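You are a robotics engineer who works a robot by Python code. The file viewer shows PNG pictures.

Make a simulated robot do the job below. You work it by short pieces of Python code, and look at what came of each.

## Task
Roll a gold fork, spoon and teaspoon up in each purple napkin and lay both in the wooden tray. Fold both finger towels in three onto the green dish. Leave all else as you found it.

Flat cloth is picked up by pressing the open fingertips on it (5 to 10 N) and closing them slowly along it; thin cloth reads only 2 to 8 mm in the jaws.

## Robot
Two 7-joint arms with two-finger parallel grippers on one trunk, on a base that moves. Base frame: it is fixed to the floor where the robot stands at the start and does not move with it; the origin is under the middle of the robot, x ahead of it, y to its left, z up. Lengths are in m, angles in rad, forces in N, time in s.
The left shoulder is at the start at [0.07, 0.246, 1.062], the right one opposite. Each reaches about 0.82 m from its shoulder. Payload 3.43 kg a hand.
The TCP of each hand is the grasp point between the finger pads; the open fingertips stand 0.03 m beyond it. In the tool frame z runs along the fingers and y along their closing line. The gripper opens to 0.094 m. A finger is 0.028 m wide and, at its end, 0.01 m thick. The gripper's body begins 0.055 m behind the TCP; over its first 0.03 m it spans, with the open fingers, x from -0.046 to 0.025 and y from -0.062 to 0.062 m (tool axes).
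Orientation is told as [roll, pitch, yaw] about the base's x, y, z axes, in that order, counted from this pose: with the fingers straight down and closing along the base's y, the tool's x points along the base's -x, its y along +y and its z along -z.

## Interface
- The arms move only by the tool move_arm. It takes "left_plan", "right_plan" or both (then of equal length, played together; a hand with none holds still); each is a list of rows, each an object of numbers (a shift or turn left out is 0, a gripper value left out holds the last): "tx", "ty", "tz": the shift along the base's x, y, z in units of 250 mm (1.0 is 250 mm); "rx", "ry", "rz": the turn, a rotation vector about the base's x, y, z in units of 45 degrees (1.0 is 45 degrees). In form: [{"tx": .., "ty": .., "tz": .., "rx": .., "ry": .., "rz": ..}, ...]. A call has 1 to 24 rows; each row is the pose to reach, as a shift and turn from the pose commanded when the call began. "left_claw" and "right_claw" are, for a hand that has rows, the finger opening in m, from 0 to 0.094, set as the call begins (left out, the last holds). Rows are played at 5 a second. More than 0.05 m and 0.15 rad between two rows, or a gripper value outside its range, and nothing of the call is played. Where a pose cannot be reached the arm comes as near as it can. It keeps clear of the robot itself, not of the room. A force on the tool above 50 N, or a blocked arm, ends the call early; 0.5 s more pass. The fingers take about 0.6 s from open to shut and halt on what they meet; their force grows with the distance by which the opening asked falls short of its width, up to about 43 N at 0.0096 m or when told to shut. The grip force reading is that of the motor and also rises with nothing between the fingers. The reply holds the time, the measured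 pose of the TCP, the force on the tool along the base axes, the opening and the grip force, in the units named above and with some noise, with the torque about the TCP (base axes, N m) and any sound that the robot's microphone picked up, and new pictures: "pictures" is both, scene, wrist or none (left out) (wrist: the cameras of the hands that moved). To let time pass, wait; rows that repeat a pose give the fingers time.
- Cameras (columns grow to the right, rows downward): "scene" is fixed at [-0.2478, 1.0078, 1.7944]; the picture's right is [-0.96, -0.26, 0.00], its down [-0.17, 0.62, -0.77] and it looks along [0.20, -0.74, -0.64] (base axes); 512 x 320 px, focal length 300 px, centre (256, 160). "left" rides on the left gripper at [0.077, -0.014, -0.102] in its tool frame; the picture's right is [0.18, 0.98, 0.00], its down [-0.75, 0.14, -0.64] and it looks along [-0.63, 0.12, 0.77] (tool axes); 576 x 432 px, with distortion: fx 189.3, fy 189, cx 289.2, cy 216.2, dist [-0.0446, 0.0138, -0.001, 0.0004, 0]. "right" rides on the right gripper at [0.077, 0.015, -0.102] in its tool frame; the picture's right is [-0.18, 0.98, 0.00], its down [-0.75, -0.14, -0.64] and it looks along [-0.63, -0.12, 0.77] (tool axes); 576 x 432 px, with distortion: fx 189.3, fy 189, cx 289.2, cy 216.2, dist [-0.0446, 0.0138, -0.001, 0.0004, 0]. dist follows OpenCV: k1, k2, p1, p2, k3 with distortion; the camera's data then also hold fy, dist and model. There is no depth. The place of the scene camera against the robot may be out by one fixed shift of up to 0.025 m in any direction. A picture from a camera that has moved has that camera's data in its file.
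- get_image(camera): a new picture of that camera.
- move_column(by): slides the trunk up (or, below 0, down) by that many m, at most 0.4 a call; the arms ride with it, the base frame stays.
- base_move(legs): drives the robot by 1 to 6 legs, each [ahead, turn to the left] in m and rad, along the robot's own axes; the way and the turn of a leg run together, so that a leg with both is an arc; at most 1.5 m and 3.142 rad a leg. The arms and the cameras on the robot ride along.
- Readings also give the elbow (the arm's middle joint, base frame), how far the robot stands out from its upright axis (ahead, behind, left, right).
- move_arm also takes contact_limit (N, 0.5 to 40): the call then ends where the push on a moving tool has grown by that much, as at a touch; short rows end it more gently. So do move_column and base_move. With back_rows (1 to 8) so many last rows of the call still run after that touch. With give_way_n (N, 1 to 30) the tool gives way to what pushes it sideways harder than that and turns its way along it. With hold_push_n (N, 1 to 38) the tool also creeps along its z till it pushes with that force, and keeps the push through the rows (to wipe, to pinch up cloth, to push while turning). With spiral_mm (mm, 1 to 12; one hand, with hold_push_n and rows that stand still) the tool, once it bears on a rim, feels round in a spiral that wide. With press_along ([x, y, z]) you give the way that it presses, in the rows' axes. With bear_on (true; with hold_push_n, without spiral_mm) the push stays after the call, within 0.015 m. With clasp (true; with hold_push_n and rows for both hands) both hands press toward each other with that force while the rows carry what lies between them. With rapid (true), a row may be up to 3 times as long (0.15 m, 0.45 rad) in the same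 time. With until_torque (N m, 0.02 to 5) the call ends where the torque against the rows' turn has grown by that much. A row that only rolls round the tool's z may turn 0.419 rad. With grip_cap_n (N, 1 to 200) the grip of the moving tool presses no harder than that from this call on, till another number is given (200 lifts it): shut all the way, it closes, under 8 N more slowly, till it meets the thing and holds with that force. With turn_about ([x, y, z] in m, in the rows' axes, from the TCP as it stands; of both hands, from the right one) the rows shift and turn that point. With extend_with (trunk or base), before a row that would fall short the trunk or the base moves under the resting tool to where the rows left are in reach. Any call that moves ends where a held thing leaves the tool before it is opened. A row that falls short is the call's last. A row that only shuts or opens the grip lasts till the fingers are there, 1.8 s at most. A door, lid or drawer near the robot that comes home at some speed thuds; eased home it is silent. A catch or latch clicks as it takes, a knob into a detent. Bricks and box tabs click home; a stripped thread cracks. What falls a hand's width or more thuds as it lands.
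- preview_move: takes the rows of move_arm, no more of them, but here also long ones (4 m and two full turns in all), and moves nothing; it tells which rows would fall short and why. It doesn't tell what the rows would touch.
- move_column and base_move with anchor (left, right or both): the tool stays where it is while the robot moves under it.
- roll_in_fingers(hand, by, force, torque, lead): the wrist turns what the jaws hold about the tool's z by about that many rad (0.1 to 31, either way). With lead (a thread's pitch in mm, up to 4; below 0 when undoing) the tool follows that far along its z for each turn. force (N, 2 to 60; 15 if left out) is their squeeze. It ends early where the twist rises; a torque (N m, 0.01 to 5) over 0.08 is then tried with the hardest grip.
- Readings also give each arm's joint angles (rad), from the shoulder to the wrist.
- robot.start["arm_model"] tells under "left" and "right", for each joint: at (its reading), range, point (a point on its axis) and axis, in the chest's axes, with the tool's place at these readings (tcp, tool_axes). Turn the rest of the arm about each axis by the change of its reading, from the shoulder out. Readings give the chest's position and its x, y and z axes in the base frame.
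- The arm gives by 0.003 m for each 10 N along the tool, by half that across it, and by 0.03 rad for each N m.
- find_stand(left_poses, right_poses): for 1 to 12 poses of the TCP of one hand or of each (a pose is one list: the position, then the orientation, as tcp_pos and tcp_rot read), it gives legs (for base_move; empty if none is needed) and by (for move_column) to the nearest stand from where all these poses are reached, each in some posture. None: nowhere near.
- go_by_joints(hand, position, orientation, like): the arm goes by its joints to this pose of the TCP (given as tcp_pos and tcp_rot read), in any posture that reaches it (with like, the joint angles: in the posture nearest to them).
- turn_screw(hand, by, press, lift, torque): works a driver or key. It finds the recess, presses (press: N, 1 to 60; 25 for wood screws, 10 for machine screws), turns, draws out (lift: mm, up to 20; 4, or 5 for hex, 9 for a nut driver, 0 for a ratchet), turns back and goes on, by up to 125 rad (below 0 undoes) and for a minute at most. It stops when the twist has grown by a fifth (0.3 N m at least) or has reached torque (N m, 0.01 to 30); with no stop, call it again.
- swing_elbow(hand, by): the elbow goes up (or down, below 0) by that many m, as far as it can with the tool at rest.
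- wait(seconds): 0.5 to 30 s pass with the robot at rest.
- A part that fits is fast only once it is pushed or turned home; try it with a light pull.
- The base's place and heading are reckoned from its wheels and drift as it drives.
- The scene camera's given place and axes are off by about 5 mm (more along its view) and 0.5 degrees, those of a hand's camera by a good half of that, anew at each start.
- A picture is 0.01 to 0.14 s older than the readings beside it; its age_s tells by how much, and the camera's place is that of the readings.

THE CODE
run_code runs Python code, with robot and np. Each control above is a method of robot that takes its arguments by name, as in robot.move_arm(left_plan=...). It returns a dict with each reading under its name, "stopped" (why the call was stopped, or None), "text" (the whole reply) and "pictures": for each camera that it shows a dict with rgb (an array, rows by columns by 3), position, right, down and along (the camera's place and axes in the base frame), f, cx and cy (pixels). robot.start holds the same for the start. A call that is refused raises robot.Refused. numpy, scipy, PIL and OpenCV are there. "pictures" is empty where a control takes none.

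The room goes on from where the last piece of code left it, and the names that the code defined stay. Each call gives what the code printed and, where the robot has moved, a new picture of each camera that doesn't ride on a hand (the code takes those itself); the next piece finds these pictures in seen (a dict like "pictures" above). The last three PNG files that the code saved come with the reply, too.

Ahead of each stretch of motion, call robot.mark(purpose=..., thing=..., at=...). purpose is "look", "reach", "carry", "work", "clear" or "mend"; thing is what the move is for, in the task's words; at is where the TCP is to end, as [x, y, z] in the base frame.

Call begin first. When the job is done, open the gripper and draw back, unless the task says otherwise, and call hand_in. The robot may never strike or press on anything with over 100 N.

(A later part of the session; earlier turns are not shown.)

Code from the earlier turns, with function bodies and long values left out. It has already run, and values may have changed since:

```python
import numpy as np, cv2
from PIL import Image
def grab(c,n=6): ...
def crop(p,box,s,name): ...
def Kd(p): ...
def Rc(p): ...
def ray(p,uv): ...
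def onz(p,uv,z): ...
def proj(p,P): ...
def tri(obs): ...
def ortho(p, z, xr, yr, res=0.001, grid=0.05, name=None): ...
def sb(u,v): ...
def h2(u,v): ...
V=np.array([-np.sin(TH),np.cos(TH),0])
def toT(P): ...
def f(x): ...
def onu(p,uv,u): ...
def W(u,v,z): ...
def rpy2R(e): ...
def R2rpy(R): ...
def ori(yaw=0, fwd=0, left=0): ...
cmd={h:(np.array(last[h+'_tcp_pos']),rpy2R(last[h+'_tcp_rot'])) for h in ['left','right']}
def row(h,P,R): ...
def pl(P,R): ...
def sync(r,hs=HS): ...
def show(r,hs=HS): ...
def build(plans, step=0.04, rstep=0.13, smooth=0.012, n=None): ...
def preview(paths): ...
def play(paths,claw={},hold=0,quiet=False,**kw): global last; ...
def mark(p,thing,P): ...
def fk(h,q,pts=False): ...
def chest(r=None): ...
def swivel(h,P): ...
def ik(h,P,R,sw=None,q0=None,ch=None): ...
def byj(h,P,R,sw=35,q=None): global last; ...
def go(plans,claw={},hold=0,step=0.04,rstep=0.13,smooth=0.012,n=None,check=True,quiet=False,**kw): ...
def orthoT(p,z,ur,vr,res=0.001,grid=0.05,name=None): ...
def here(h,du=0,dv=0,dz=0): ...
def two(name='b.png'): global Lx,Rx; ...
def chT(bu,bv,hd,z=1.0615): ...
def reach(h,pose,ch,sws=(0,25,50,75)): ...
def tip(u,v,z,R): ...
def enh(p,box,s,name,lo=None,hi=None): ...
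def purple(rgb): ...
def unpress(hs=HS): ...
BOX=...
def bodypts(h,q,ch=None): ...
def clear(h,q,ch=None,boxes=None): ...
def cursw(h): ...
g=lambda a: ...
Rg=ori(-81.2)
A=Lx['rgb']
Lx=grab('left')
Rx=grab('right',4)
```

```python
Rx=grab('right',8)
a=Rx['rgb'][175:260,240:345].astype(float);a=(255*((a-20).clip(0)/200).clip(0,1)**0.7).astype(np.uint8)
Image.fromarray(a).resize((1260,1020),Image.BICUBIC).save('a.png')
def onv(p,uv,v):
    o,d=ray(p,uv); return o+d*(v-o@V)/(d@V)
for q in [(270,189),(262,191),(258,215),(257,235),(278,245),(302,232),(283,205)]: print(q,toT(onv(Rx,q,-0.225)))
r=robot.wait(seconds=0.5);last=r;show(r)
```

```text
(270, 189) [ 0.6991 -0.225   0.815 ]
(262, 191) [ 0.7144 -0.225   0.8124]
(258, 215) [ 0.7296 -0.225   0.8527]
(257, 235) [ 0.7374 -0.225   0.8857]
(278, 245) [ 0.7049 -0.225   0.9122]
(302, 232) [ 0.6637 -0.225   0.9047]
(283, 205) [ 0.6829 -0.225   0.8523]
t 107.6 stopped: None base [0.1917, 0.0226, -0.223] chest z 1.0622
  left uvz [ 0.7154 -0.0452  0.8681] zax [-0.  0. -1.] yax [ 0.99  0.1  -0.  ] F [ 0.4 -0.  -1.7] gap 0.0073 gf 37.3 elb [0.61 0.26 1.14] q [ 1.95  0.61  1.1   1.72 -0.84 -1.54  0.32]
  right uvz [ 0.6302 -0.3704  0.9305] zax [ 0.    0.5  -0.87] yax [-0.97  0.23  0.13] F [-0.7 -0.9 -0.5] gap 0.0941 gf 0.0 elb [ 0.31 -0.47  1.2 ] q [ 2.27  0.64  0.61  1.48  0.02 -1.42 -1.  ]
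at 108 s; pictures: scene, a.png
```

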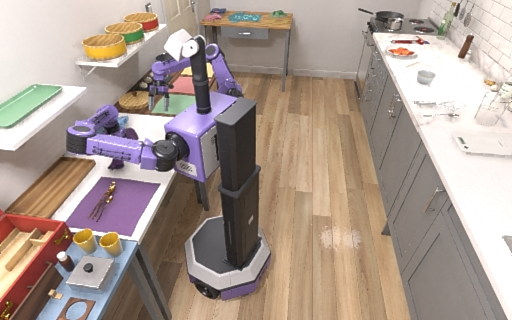

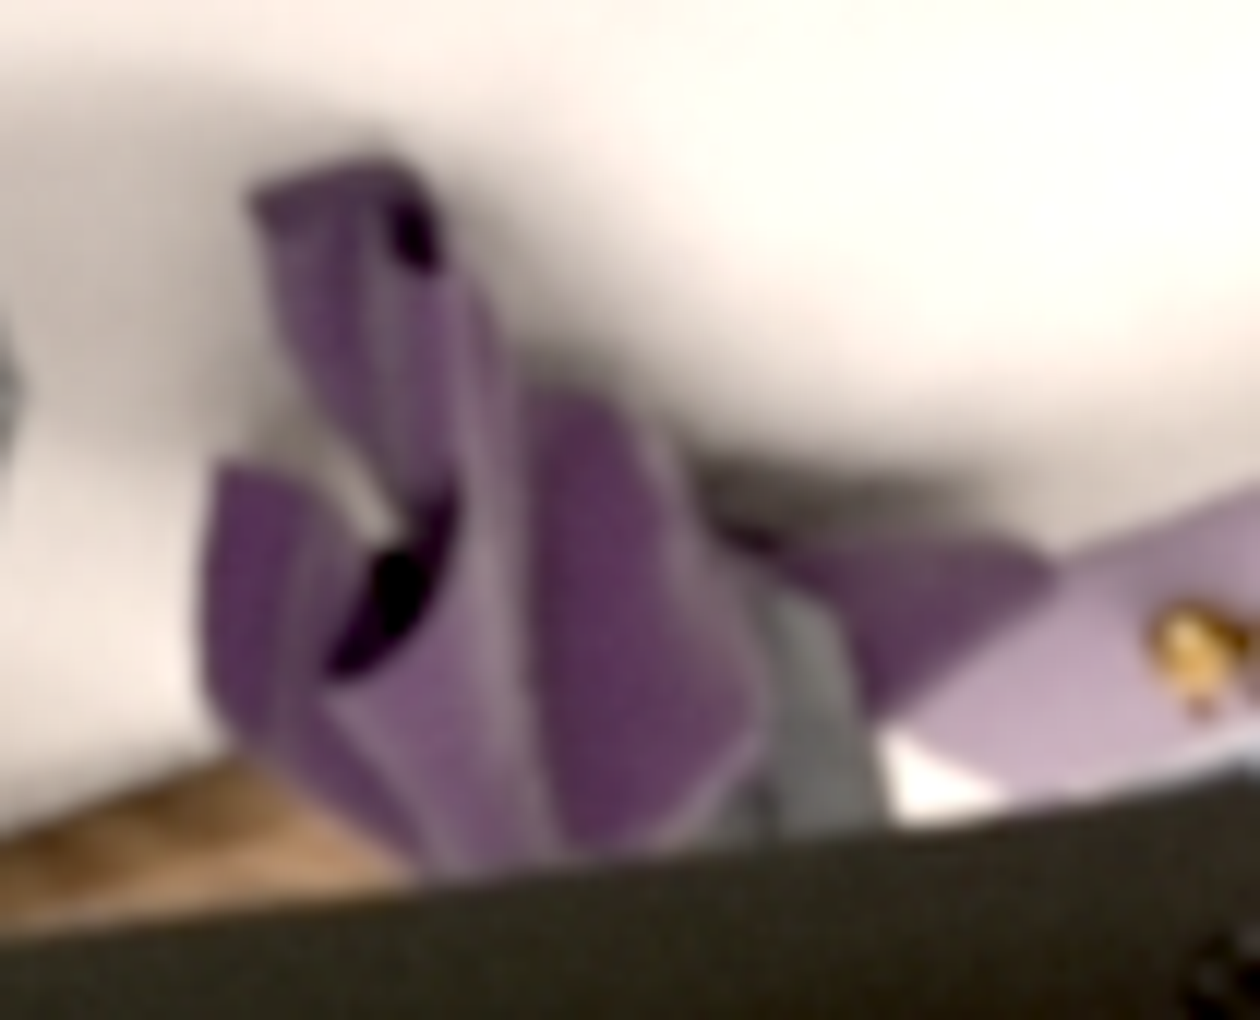

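```python
mark('carry','right purple napkin roll',W(0.78,0.245,0.90))
go({'left':[tip(0.725,-0.02,0.862,ori(-85,2)),tip(0.76,0.15,0.87,ori(-86,9)),tip(0.79,0.245,0.87,ori(-86,14))]},step=0.02,smooth=0.015)
print(cursw('left'),clear('left',last['left_joint angles']))
Lx=grab('left',2);Image.fromarray(Lx['rgb']).resize((1152,864),Image.BICUBIC).save('b.png')
crop(grab('scene',2),(0,120,160,250),8,'c.png')
Rx=grab('right',2);crop(Rx,(200,150,380,270),7,'a.png')
```

```text
t 111.3 stopped: None base [0.1917, 0.0226, -0.223] chest z 1.0623
  left uvz [0.7831 0.2453 0.899 ] zax [ 0.24 -0.   -0.97] yax [0.97 0.07 0.24] F [-0.1  0.3 -1.8] gap 0.0073 gf 37.8 elb [0.48 0.46 1.08] q [ 2.17  1.5   1.01  1.96 -1.18 -1.7  -0.18]
  > left joints allow a turn about the tool's z of: [2.793, -3.142]
88.96177001074594 {'shelf': (0.02, 'wrist')}
at 115 s; pictures: scene, b.png, c.png, a.png
```

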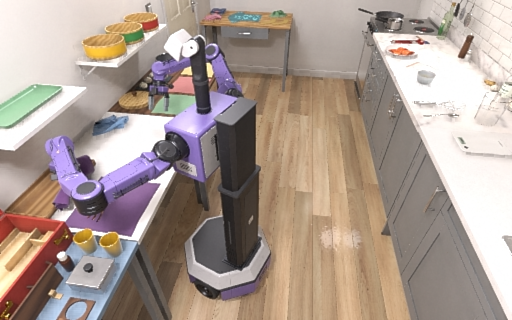

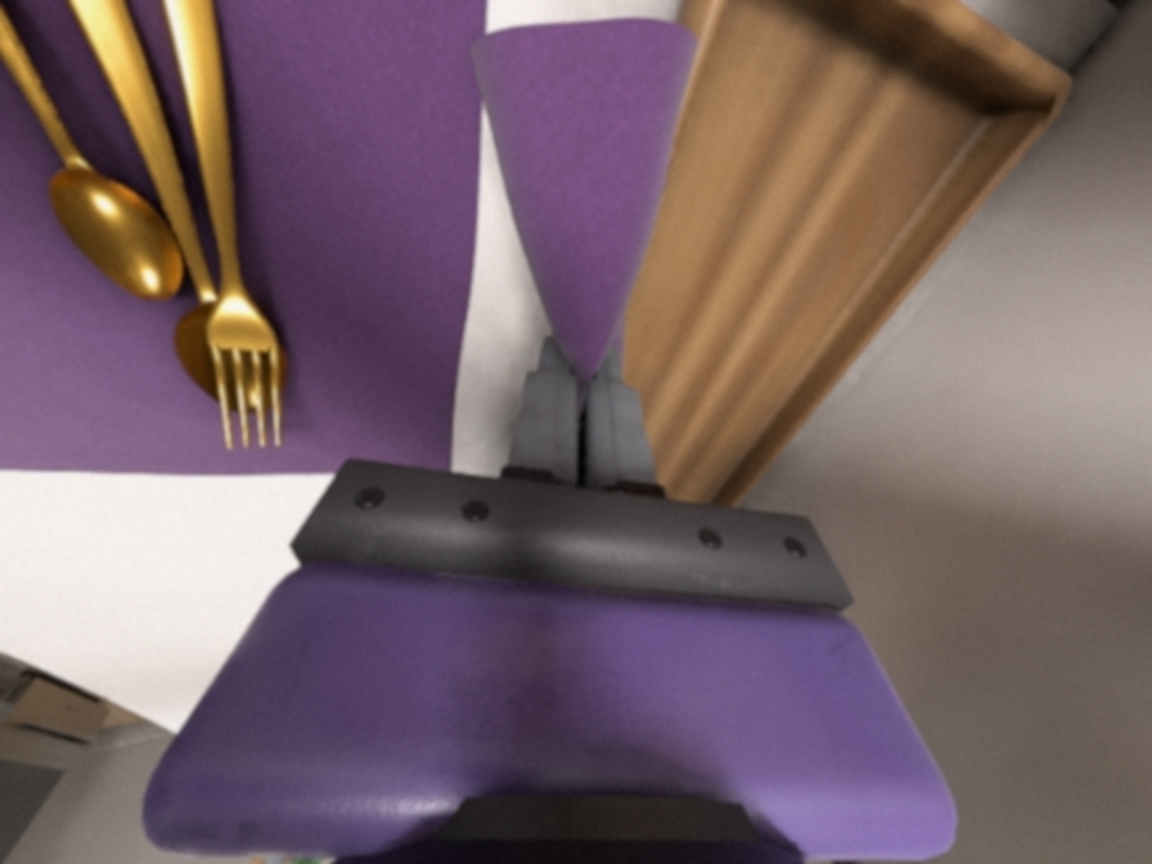

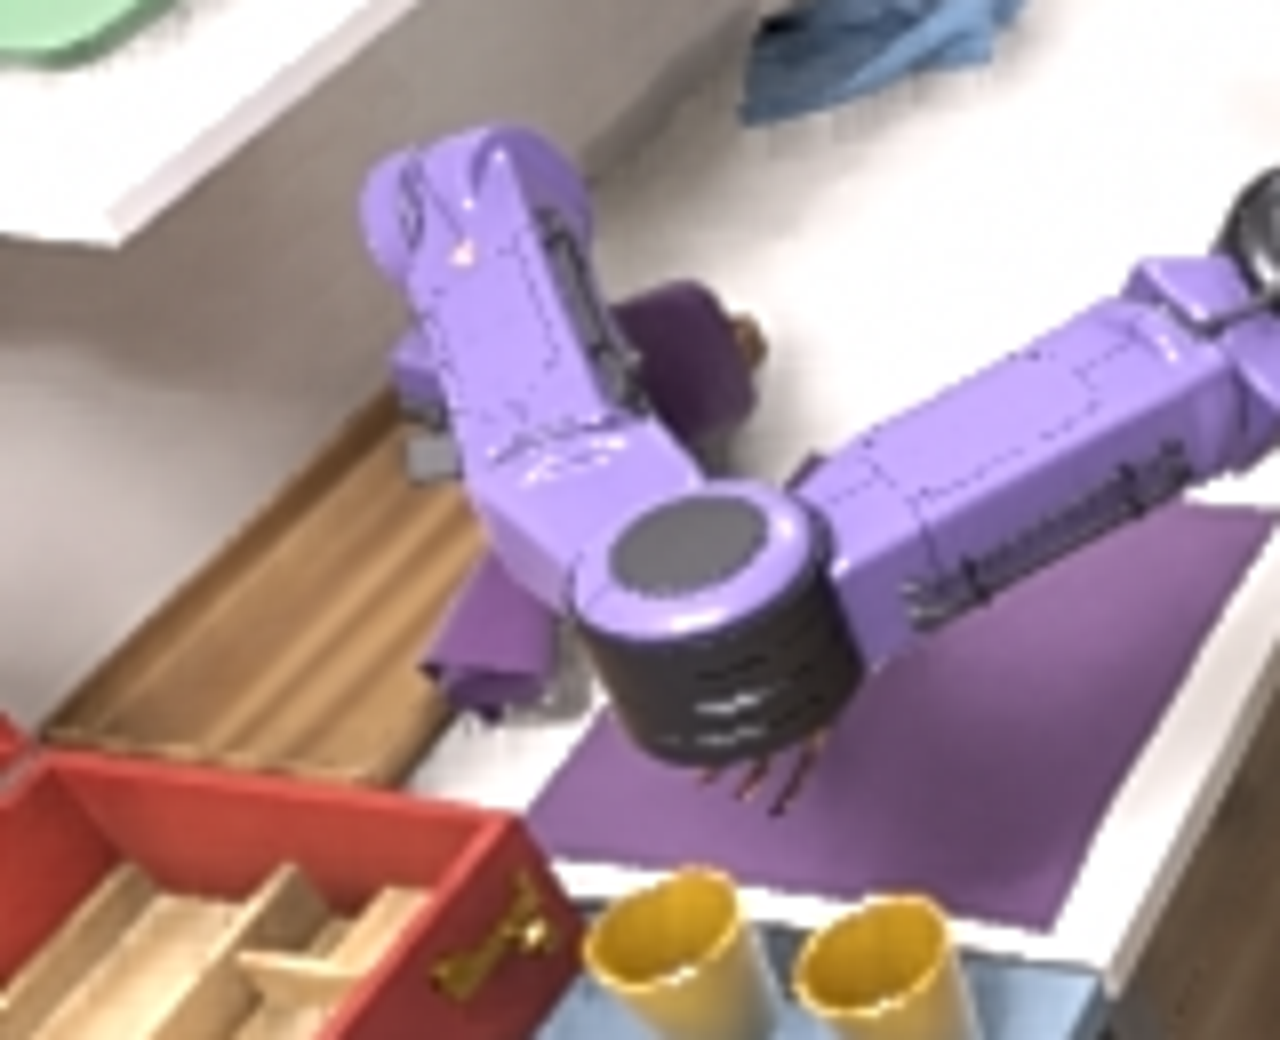

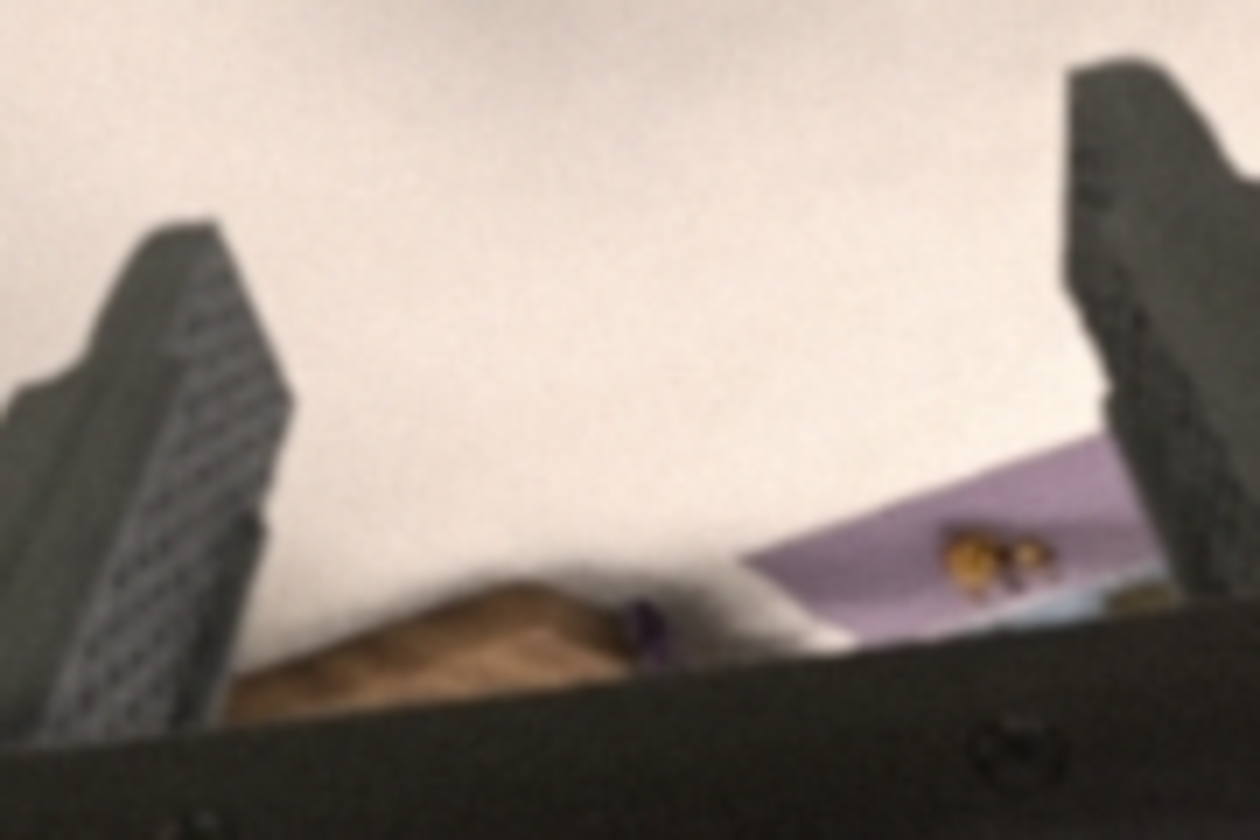

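```python
mark('carry','right purple napkin roll',W(0.94,0.245,0.843))
go({'left':[tip(0.83,0.245,0.868,ori(-85,17)),tip(0.88,0.245,0.853,ori(-84,20)),tip(0.92,0.245,0.834,ori(-84,20)),tip(0.945,0.245,0.824,ori(-84,20))]},step=0.018,smooth=0.008)
print(cursw('left'),clear('left',last['left_joint angles']))
Lx=grab('left',2);Image.fromarray(Lx['rgb']).resize((1152,864),Image.BICUBIC).save('b.png')
crop(grab('scene',2),(0,120,160,250),8,'c.png')
```

```text
t 117.4 stopped: None base [0.1917, 0.0226, -0.223] chest z 1.0614
  left uvz [0.9347 0.2454 0.8521] zax [ 0.34  0.   -0.94] yax [0.93 0.1  0.34] F [-0.8  0.9 -1.7] gap 0.0073 gf 38.0 elb [0.57 0.38 1.1 ] q [ 1.89  1.07  1.01  1.31 -1.2  -1.24 -0.53]
  > left joints allow a turn about the tool's z of: [2.443, -4.712]
72.48615067779703 {'shelf': (0.047, 'fore'), 'wall': (0.029, 'body')}
at 120 s; pictures: scene, b.png, c.png
```

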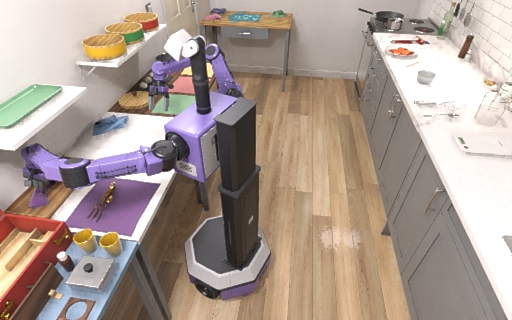

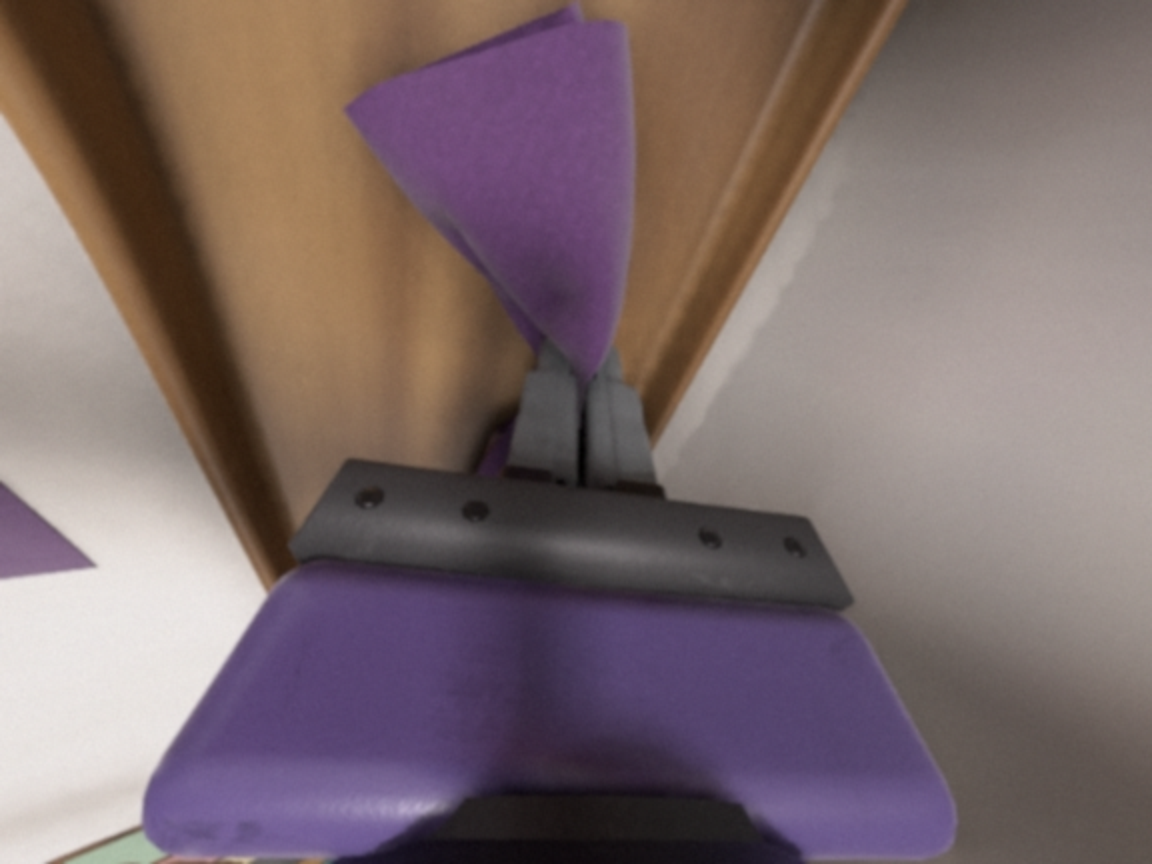

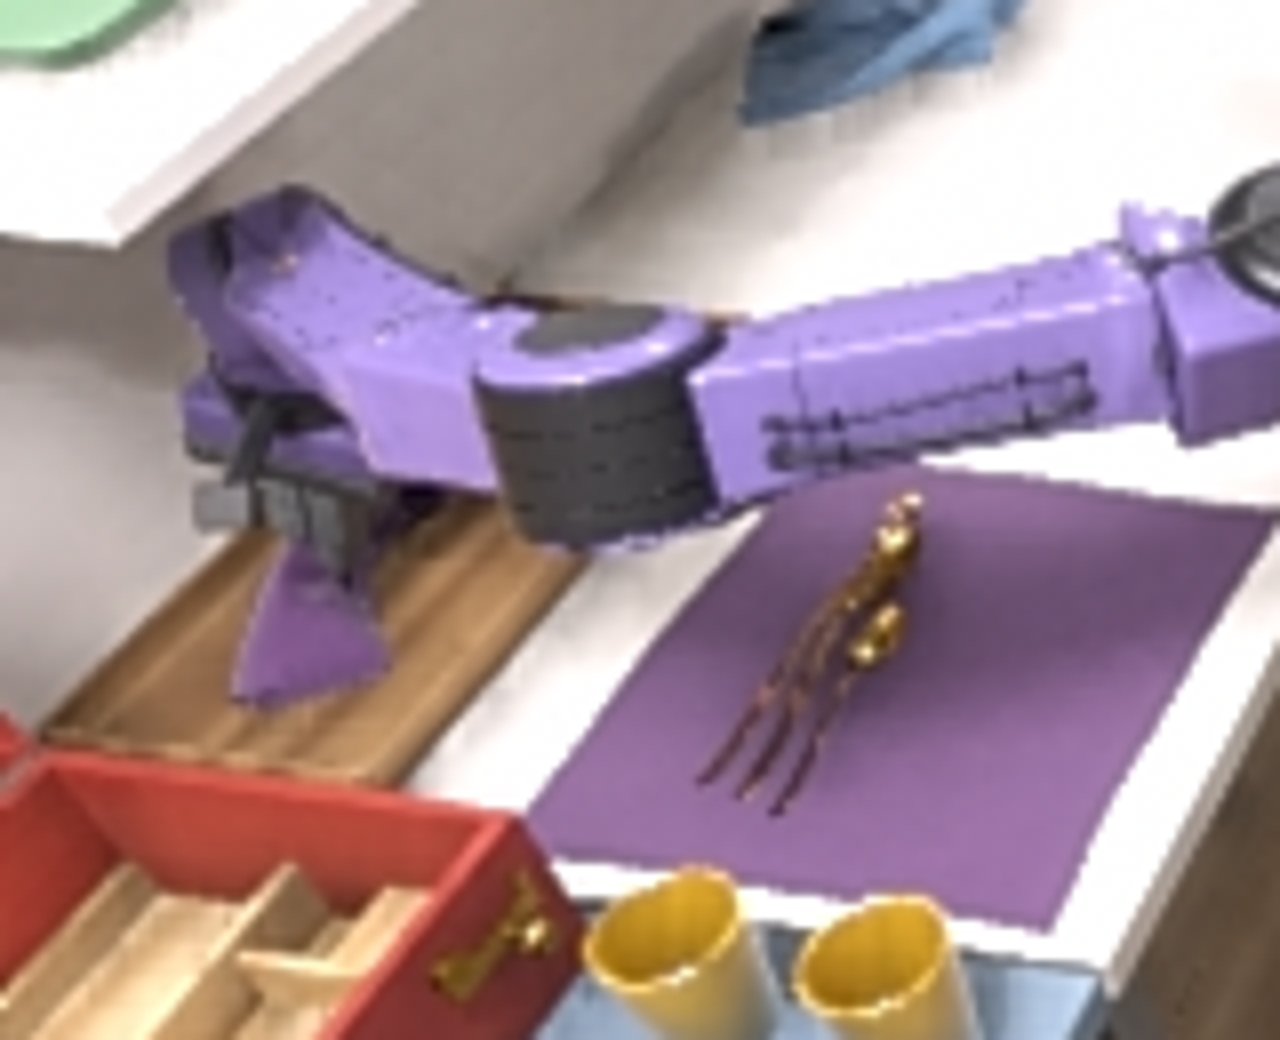

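```python
mark('carry','right purple napkin roll',W(0.95,0.245,0.84))
go({'left':[tip(0.963,0.245,0.821,ori(-85,25))]},step=0.008,quiet=True)
r=go({'left':[tip(0.966,0.245,0.806,ori(-85,25))]},step=0.003,contact_limit=3.5)
print(cursw('left'),clear('left',last['left_joint angles']))
Lx=grab('left',3);Image.fromarray(Lx['rgb']).resize((1152,864),Image.BICUBIC).save('b.png')
orthoT(Lx,0.812,(0.78,1.05),(0.0,0.42),res=0.0004,grid=0.02,name='a.png')
```

```text
t 123.3 stopped: stopped in row 5 (left hand): the force on the tool changed by as much as was asked; the commanded pose now lies on the row's line, as far along as the tool got base [0.1917, 0.0226, -0.223] chest z 1.0614
  left uvz [0.9516 0.2449 0.8416] zax [ 0.42  0.   -0.91] yax [0.9  0.08 0.42] F [-0.3  1.1 -0.1] gap 0.0073 gf 37.2 elb [0.57 0.38 1.09] q [ 1.86  1.05  1.    1.29 -1.3  -1.1  -0.56]
  > left joints allow a turn about the tool's z of: [2.443, -4.887]
  > stopped in row 5 (left hand): the force on the tool changed by as much as was asked; the commanded pose now lies on the row's line, as far along as the tool got
70.68489113998201 {'shelf': (0.057, 'fore'), 'wall': (0.021, 'body')}
at 123 s; pictures: scene, b.png, a.png
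```

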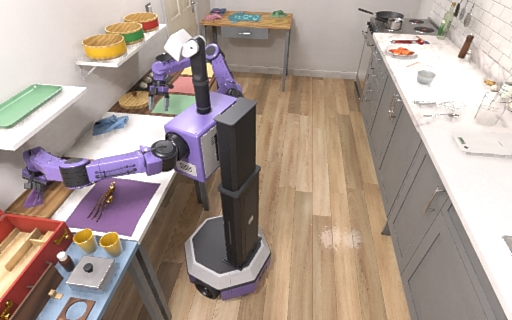

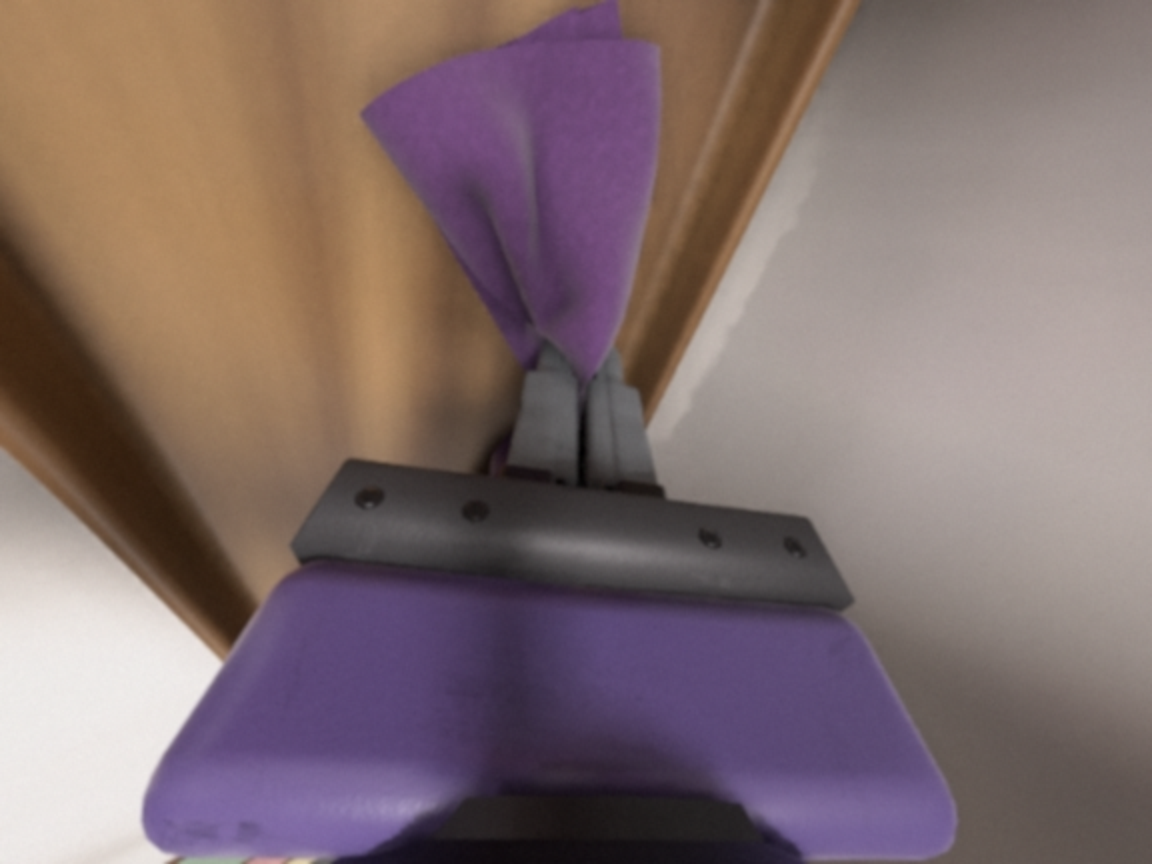

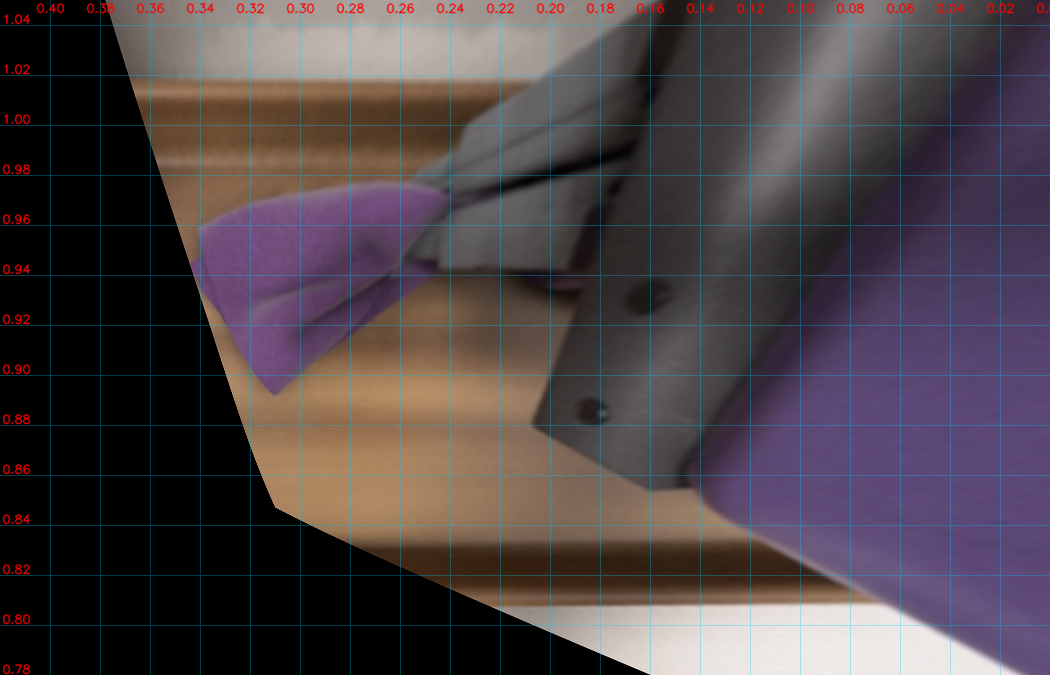

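```python
mark('clear','right purple napkin roll',W(0.88,0.2,0.90))
play({'left':[here('left',du=-0.001,dz=0.003)]},claw={'left':0.02},quiet=True)
play({'left':[here('left',du=-0.003,dz=0.006)]},claw={'left':0.04},hold=1,quiet=True)
go({'left':[tip(0.945,0.245,0.855,ori(-85,22)),tip(0.90,0.20,0.878,ori(-88,18)),tip(0.86,0.13,0.878,ori(-90,14))]},step=0.02,smooth=0.008)
print(cursw('left'),clear('left',last['left_joint angles']))
Lx=grab('left',6);Image.fromarray(Lx['rgb']).resize((1152,864),Image.BICUBIC).save('b.png')
orthoT(Lx,0.815,(0.78,1.05),(0.0,0.42),res=0.0004,grid=0.02,name='a.png')
crop(grab('scene',6),(0,130,120,230),10,'c.png')
```

```text
t 127.3 stopped: None base [0.1917, 0.0226, -0.223] chest z 1.0623
  left uvz [0.853  0.1302 0.9065] zax [ 0.25 -0.   -0.97] yax [0.97 0.   0.25] F [-0.5  0.8 -0.3] gap 0.0403 gf 0.0 elb [0.57 0.37 1.14] q [ 2.08  0.99  0.98  1.63 -1.07 -1.49 -0.22]
  > left joints allow a turn about the tool's z of: [2.793, -4.538]
72.65791653615905 {'shelf': (0.005, 'fore')}
at 127 s; pictures: scene, b.png, a.png, c.png
```

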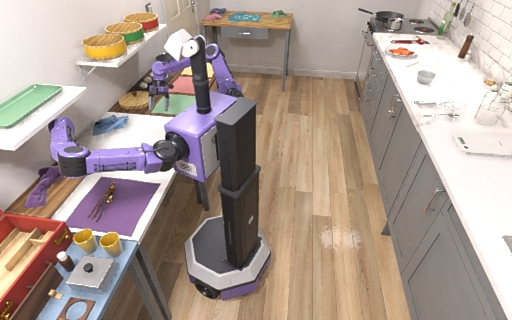

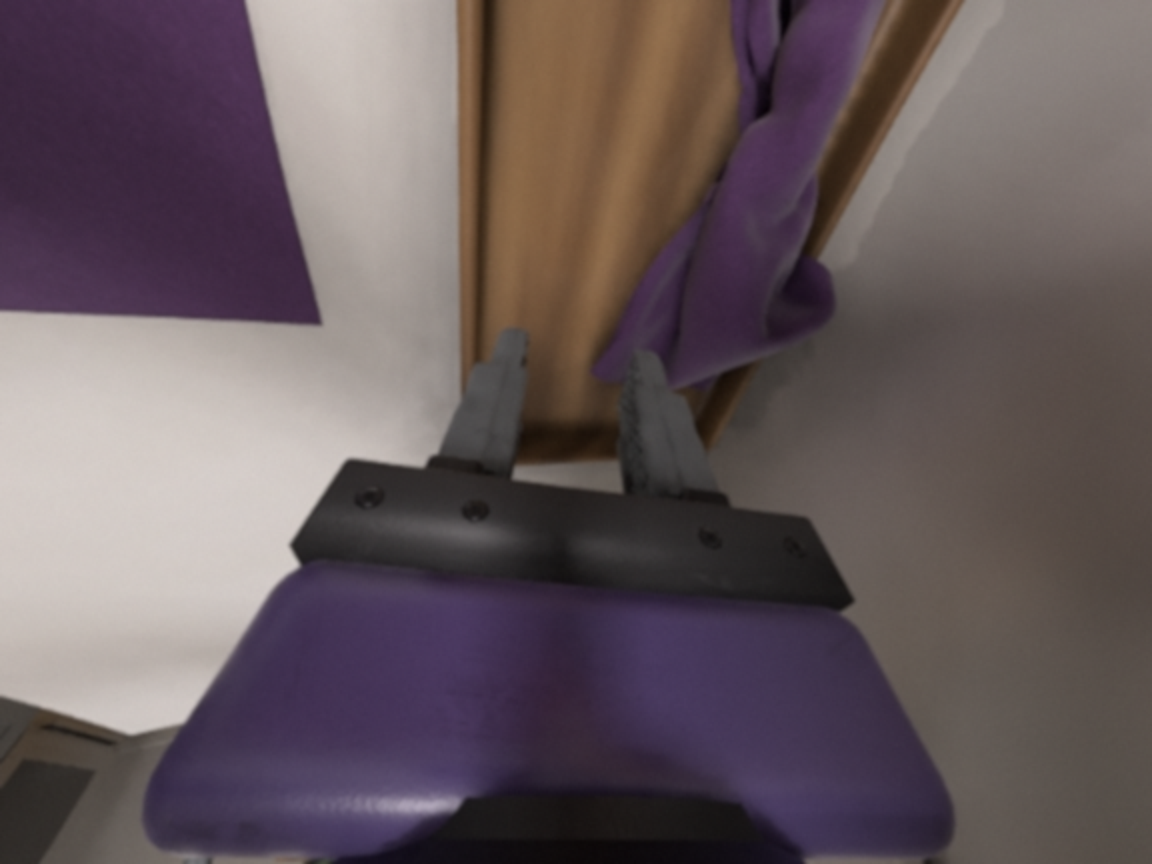

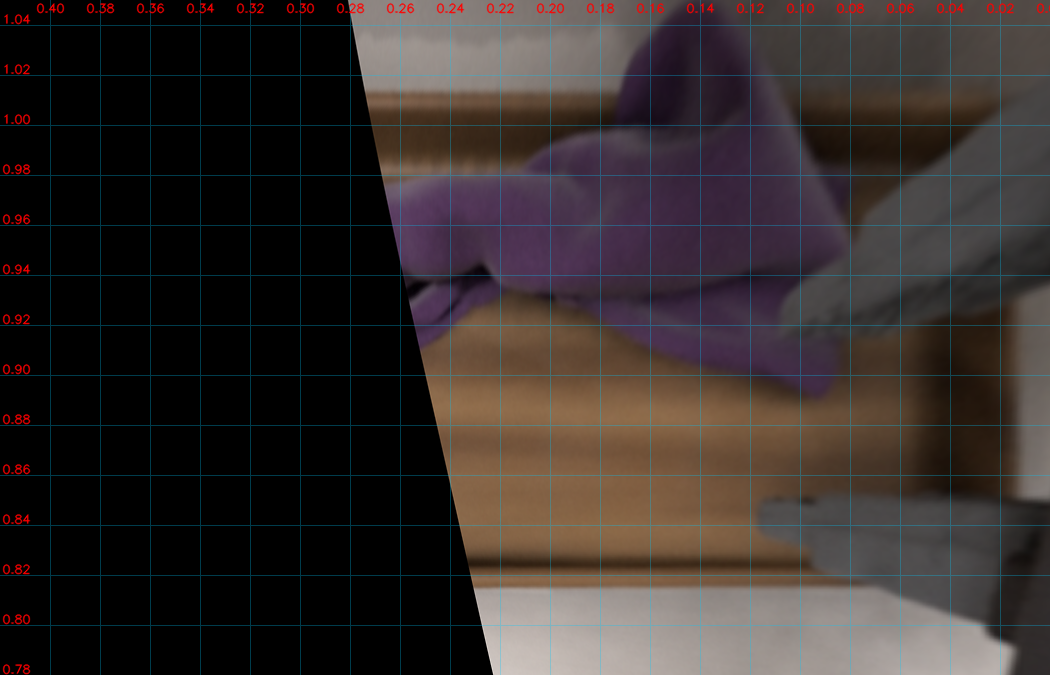

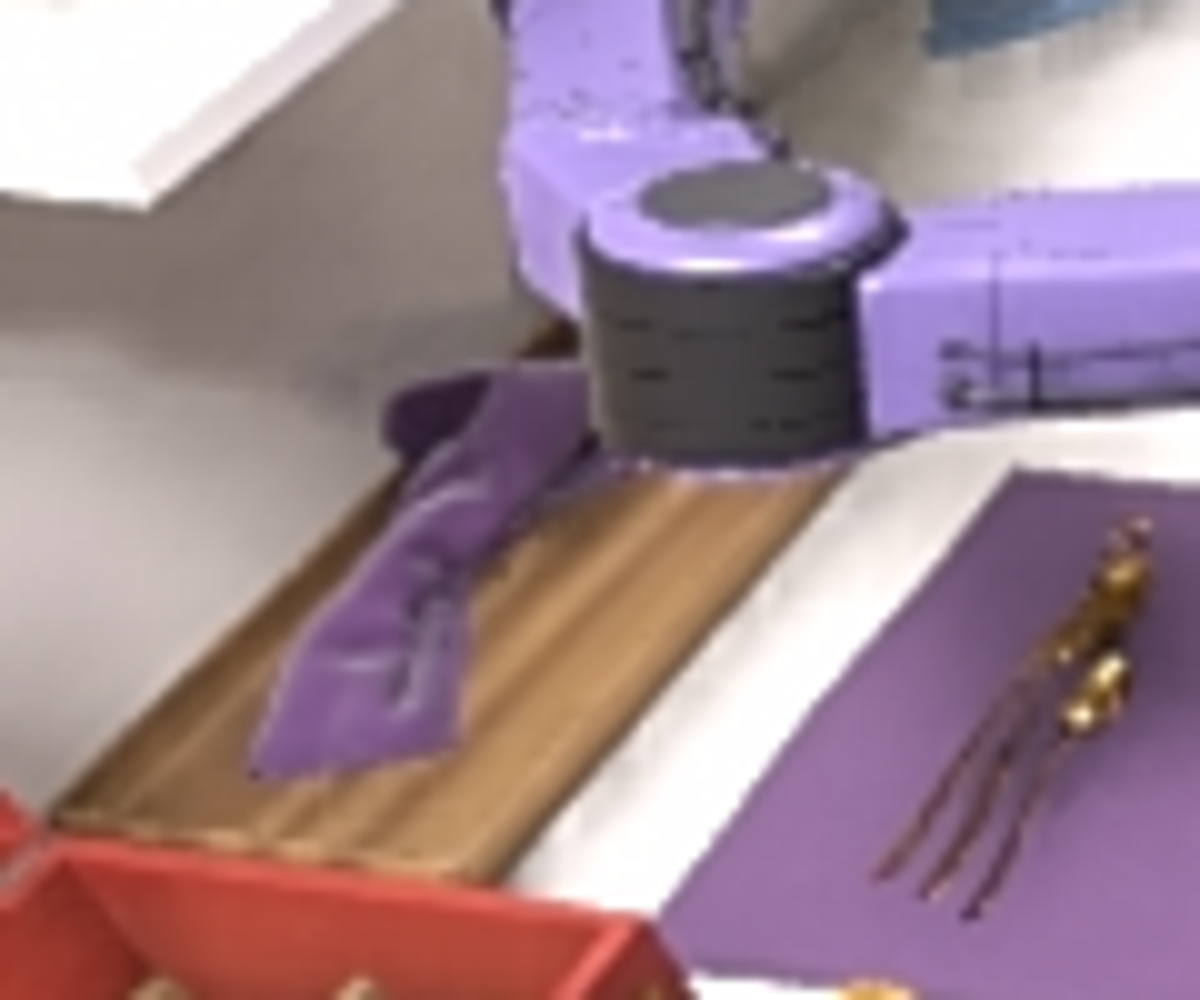

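```python
BOX['wall']=([1.022,-2,0],[1.2,3,3])
def bodypts(h,q,ch=None):
    c,C=ch or chest();t,Rt,pp=fk(h,q,True);t=C@t+c;Rt=C@Rt;pp=(C@pp.T).T+c
    S=[]
    for a in np.linspace(0,1,5): S.append((pp[1]*(1-a)+pp[3]*a,0.055,'upper'))
    S.append((pp[3],0.068,'elbow'))
    for a in np.linspace(0,1,10): S.append((pp[3]*(1-a)+pp[5]*a,0.047,'fore'))
    S.append((pp[5],0.052,'wrist'));S.append((t+Rt@np.array([0,0,-0.14]),0.045,'wr2'));S.append((t+Rt@np.array([0.085,0,-0.11]),0.028,'cam'))
    for x in [-0.042,0.021]:
        for y in [-0.06,0.06]:
            for z in [-0.059,-0.11]: S.append((t+Rt@np.array([x,y,z]),0.005,'body'))
    return S
# trunk's lower corner, from the right camera picture
c,C=chest()
o,d=ray(grab('right',1),(450,218));ol=C.T@(o-c);dl=C.T@d
for y in [-0.15,-0.177]: print(ol+dl*(y-ol[1])/dl[1])
mark('mend','right purple napkin roll',W(0.945,0.245,0.875))
go({'left':[tip(0.89,0.18,0.86,ori(-90,13)),tip(0.948,0.243,0.848,ori(-90,8))]},claw={'left':0.058},step=0.025)
print(cursw('left'),clear('left',last['left_joint angles']))
Lx=grab('left',6);Image.fromarray(Lx['rgb']).resize((1152,864),Image.BICUBIC).save('b.png')
orthoT(Lx,0.818,(0.78,1.05),(0.0,0.42),res=0.0004,grid=0.02,name='a.png')
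```

```text
[ 0.3916 -0.15   -0.1097]
[ 0.416  -0.177  -0.1046]
t 129.1 stopped: None base [0.1917, 0.0226, -0.223] chest z 1.0614
  left uvz [0.9441 0.2432 0.8776] zax [ 0.14 -0.   -0.99] yax [ 0.99 -0.    0.14] F [-0.1  0.4 -0.9] gap 0.0584 gf 0.0 elb [0.6  0.34 1.11] q [ 1.87  0.88  1.03  0.98 -0.84 -1.54 -0.74]
  > left joints allow a turn about the tool's z of: [2.269, -4.363]
69.2108366816135 {'shelf': (0.019, 'fore'), 'wall': (0.022, 'body')}
at 129 s; pictures: scene, b.png, a.png
```

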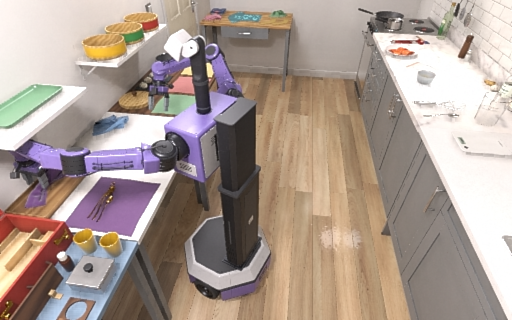

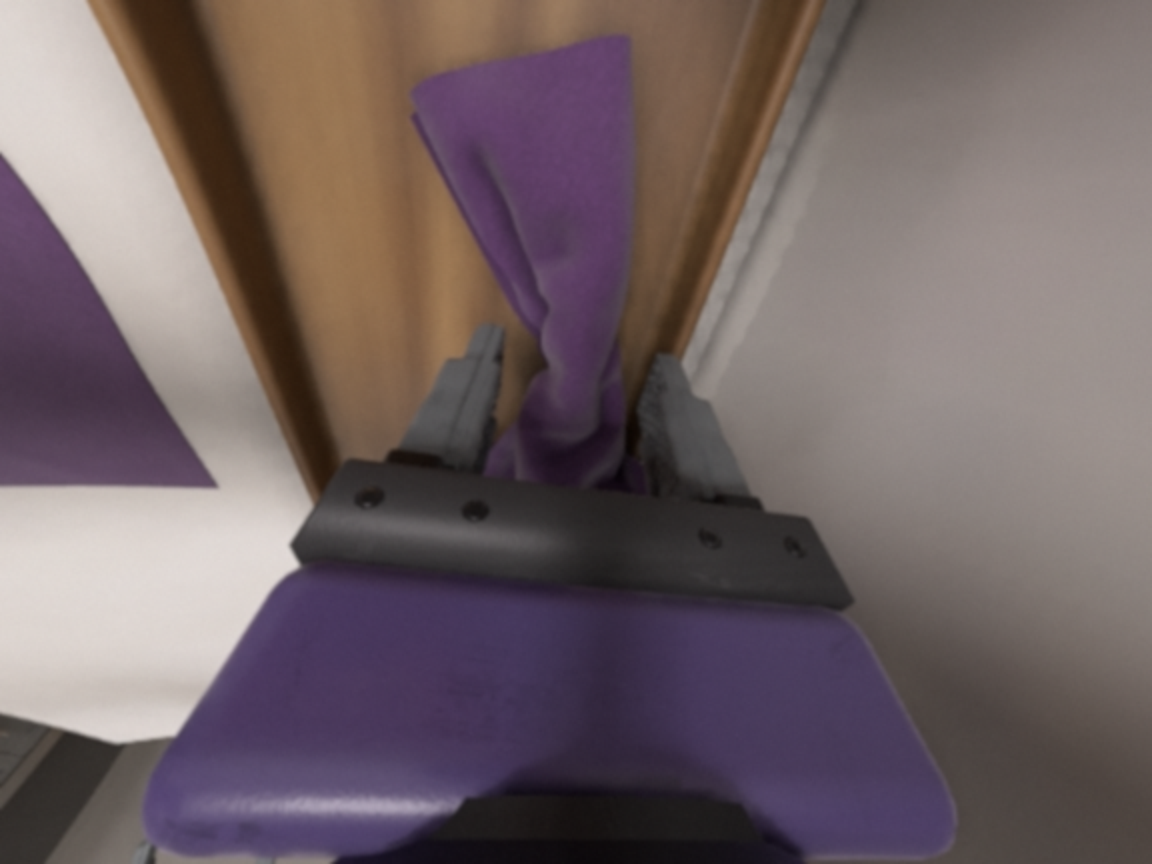

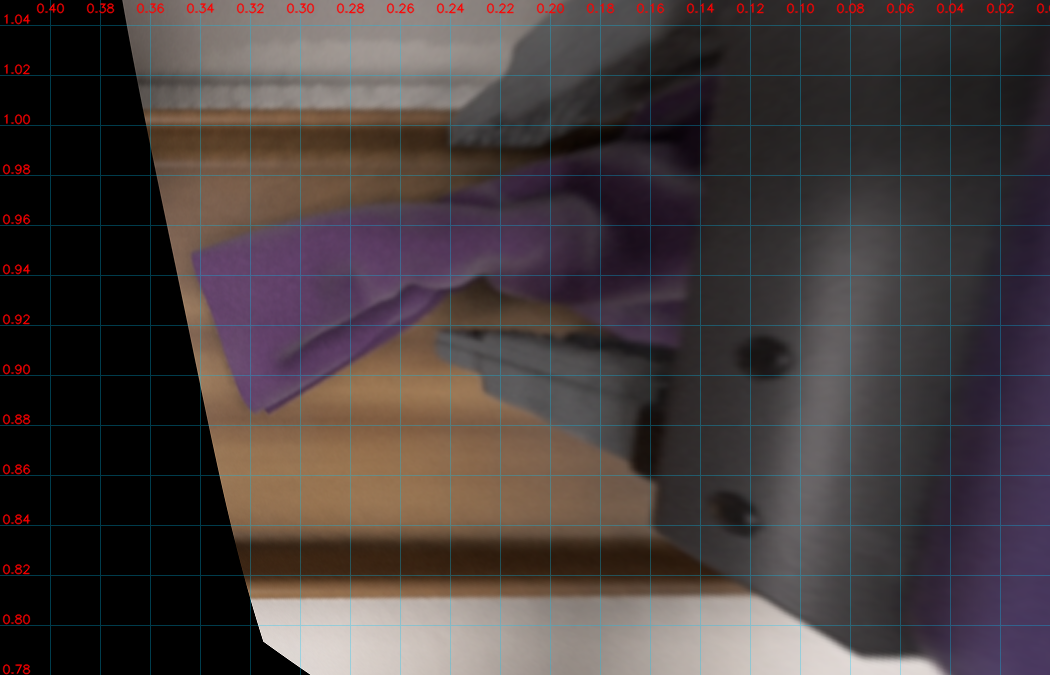

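```python
mark('mend','right purple napkin roll',W(0.95,0.234,0.843))
go({'left':[tip(0.953,0.234,0.826,ori(-88,6))]},claw={'left':0.052},step=0.012,quiet=True)
r=go({'left':[tip(0.953,0.234,0.806,ori(-88,6))]},step=0.004,contact_limit=3.5)
play({'left':[here('left',dz=0.0005)]},claw={'left':0.03},quiet=True)
r=play({'left':[cmd['left']]},claw={'left':0.0},hold=2)
```

```text
t 132.1 stopped: stopped in row 5 (left hand): the force on the tool changed by as much as was asked; the commanded pose now lies on the row's line, as far along as the tool got base [0.1917, 0.0226, -0.223] chest z 1.0614
  left uvz [0.9502 0.2336 0.8397] zax [ 0.11 -0.   -0.99] yax [0.99 0.04 0.11] F [-0.  -0.2  1.1] gap 0.0525 gf 0.1 elb [0.61 0.31 1.09] q [ 1.77  0.8   1.01  0.87 -0.79 -1.49 -0.77]
  > left joints allow a turn about the tool's z of: [2.269, -4.189]
  > stopped in row 5 (left hand): the force on the tool changed by as much as was asked; the commanded pose now lies on the row's line, as far along as the tool got
t 134.0 stopped: None base [0.1917, 0.0226, -0.223] chest z 1.0614
  left uvz [0.95   0.234  0.8411] zax [ 0.11 -0.   -0.99] yax [0.99 0.04 0.11] F [0.7 1.1 2.8] gap 0.0115 gf 43.5 elb [0.61 0.32 1.09] q [ 1.78  0.8   1.01  0.87 -0.79 -1.49 -0.76]
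  > left joints allow a turn about the tool's z of: [2.269, -4.189]
at 134 s; pictures: scene
```

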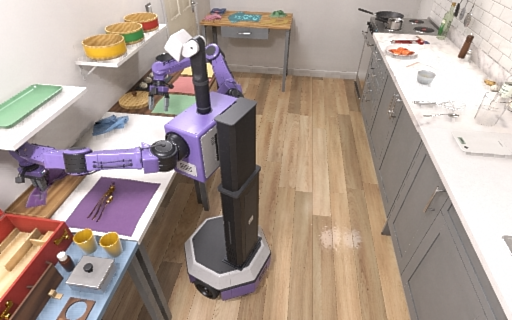

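```python
mark('mend','right purple napkin roll',W(0.66,-0.25,0.90))
go({'left':[tip(0.945,0.234,0.84,ori(-88,10)),tip(0.91,0.234,0.868,ori(-88,18)),tip(0.84,0.21,0.875,ori(-88,18))]},step=0.018,smooth=0.008)
print(cursw('left'),clear('left',last['left_joint angles']))
Lx=grab('left',1);Image.fromarray(Lx['rgb']).resize((864,648),Image.BICUBIC).save('b.png')
```

```text
t 137.2 stopped: None base [0.1917, 0.0226, -0.223] chest z 1.0613
  left uvz [0.8306 0.2107 0.9033] zax [ 0.31  0.   -0.95] yax [0.95 0.04 0.31] F [ 0.1  0.4 -2.2] gap 0.007 gf 25.7 elb [0.52 0.43 1.11] q [ 2.22  1.28  0.89  1.82 -1.21 -1.51 -0.23]
  > left joints allow a turn about the tool's z of: [2.793, -4.887]
80.1067901403338 {'shelf': (0.019, 'wrist')}
at 138 s; pictures: scene, b.png
```

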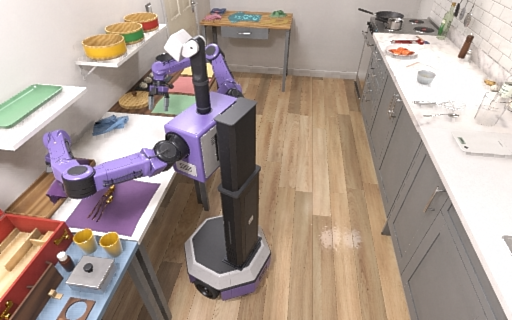

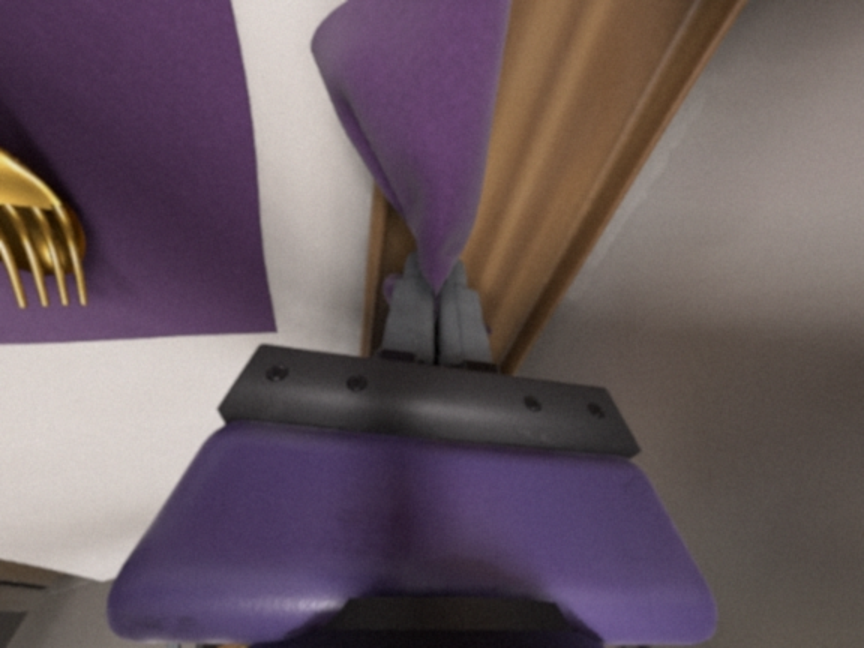

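```python
Rx=grab('right',1);crop(Rx,(200,150,380,270),7,'a.png')
crop(grab('scene',1),(0,120,160,250),8,'c.png')
```

```text
at 141 s; pictures: a.png, c.png
```

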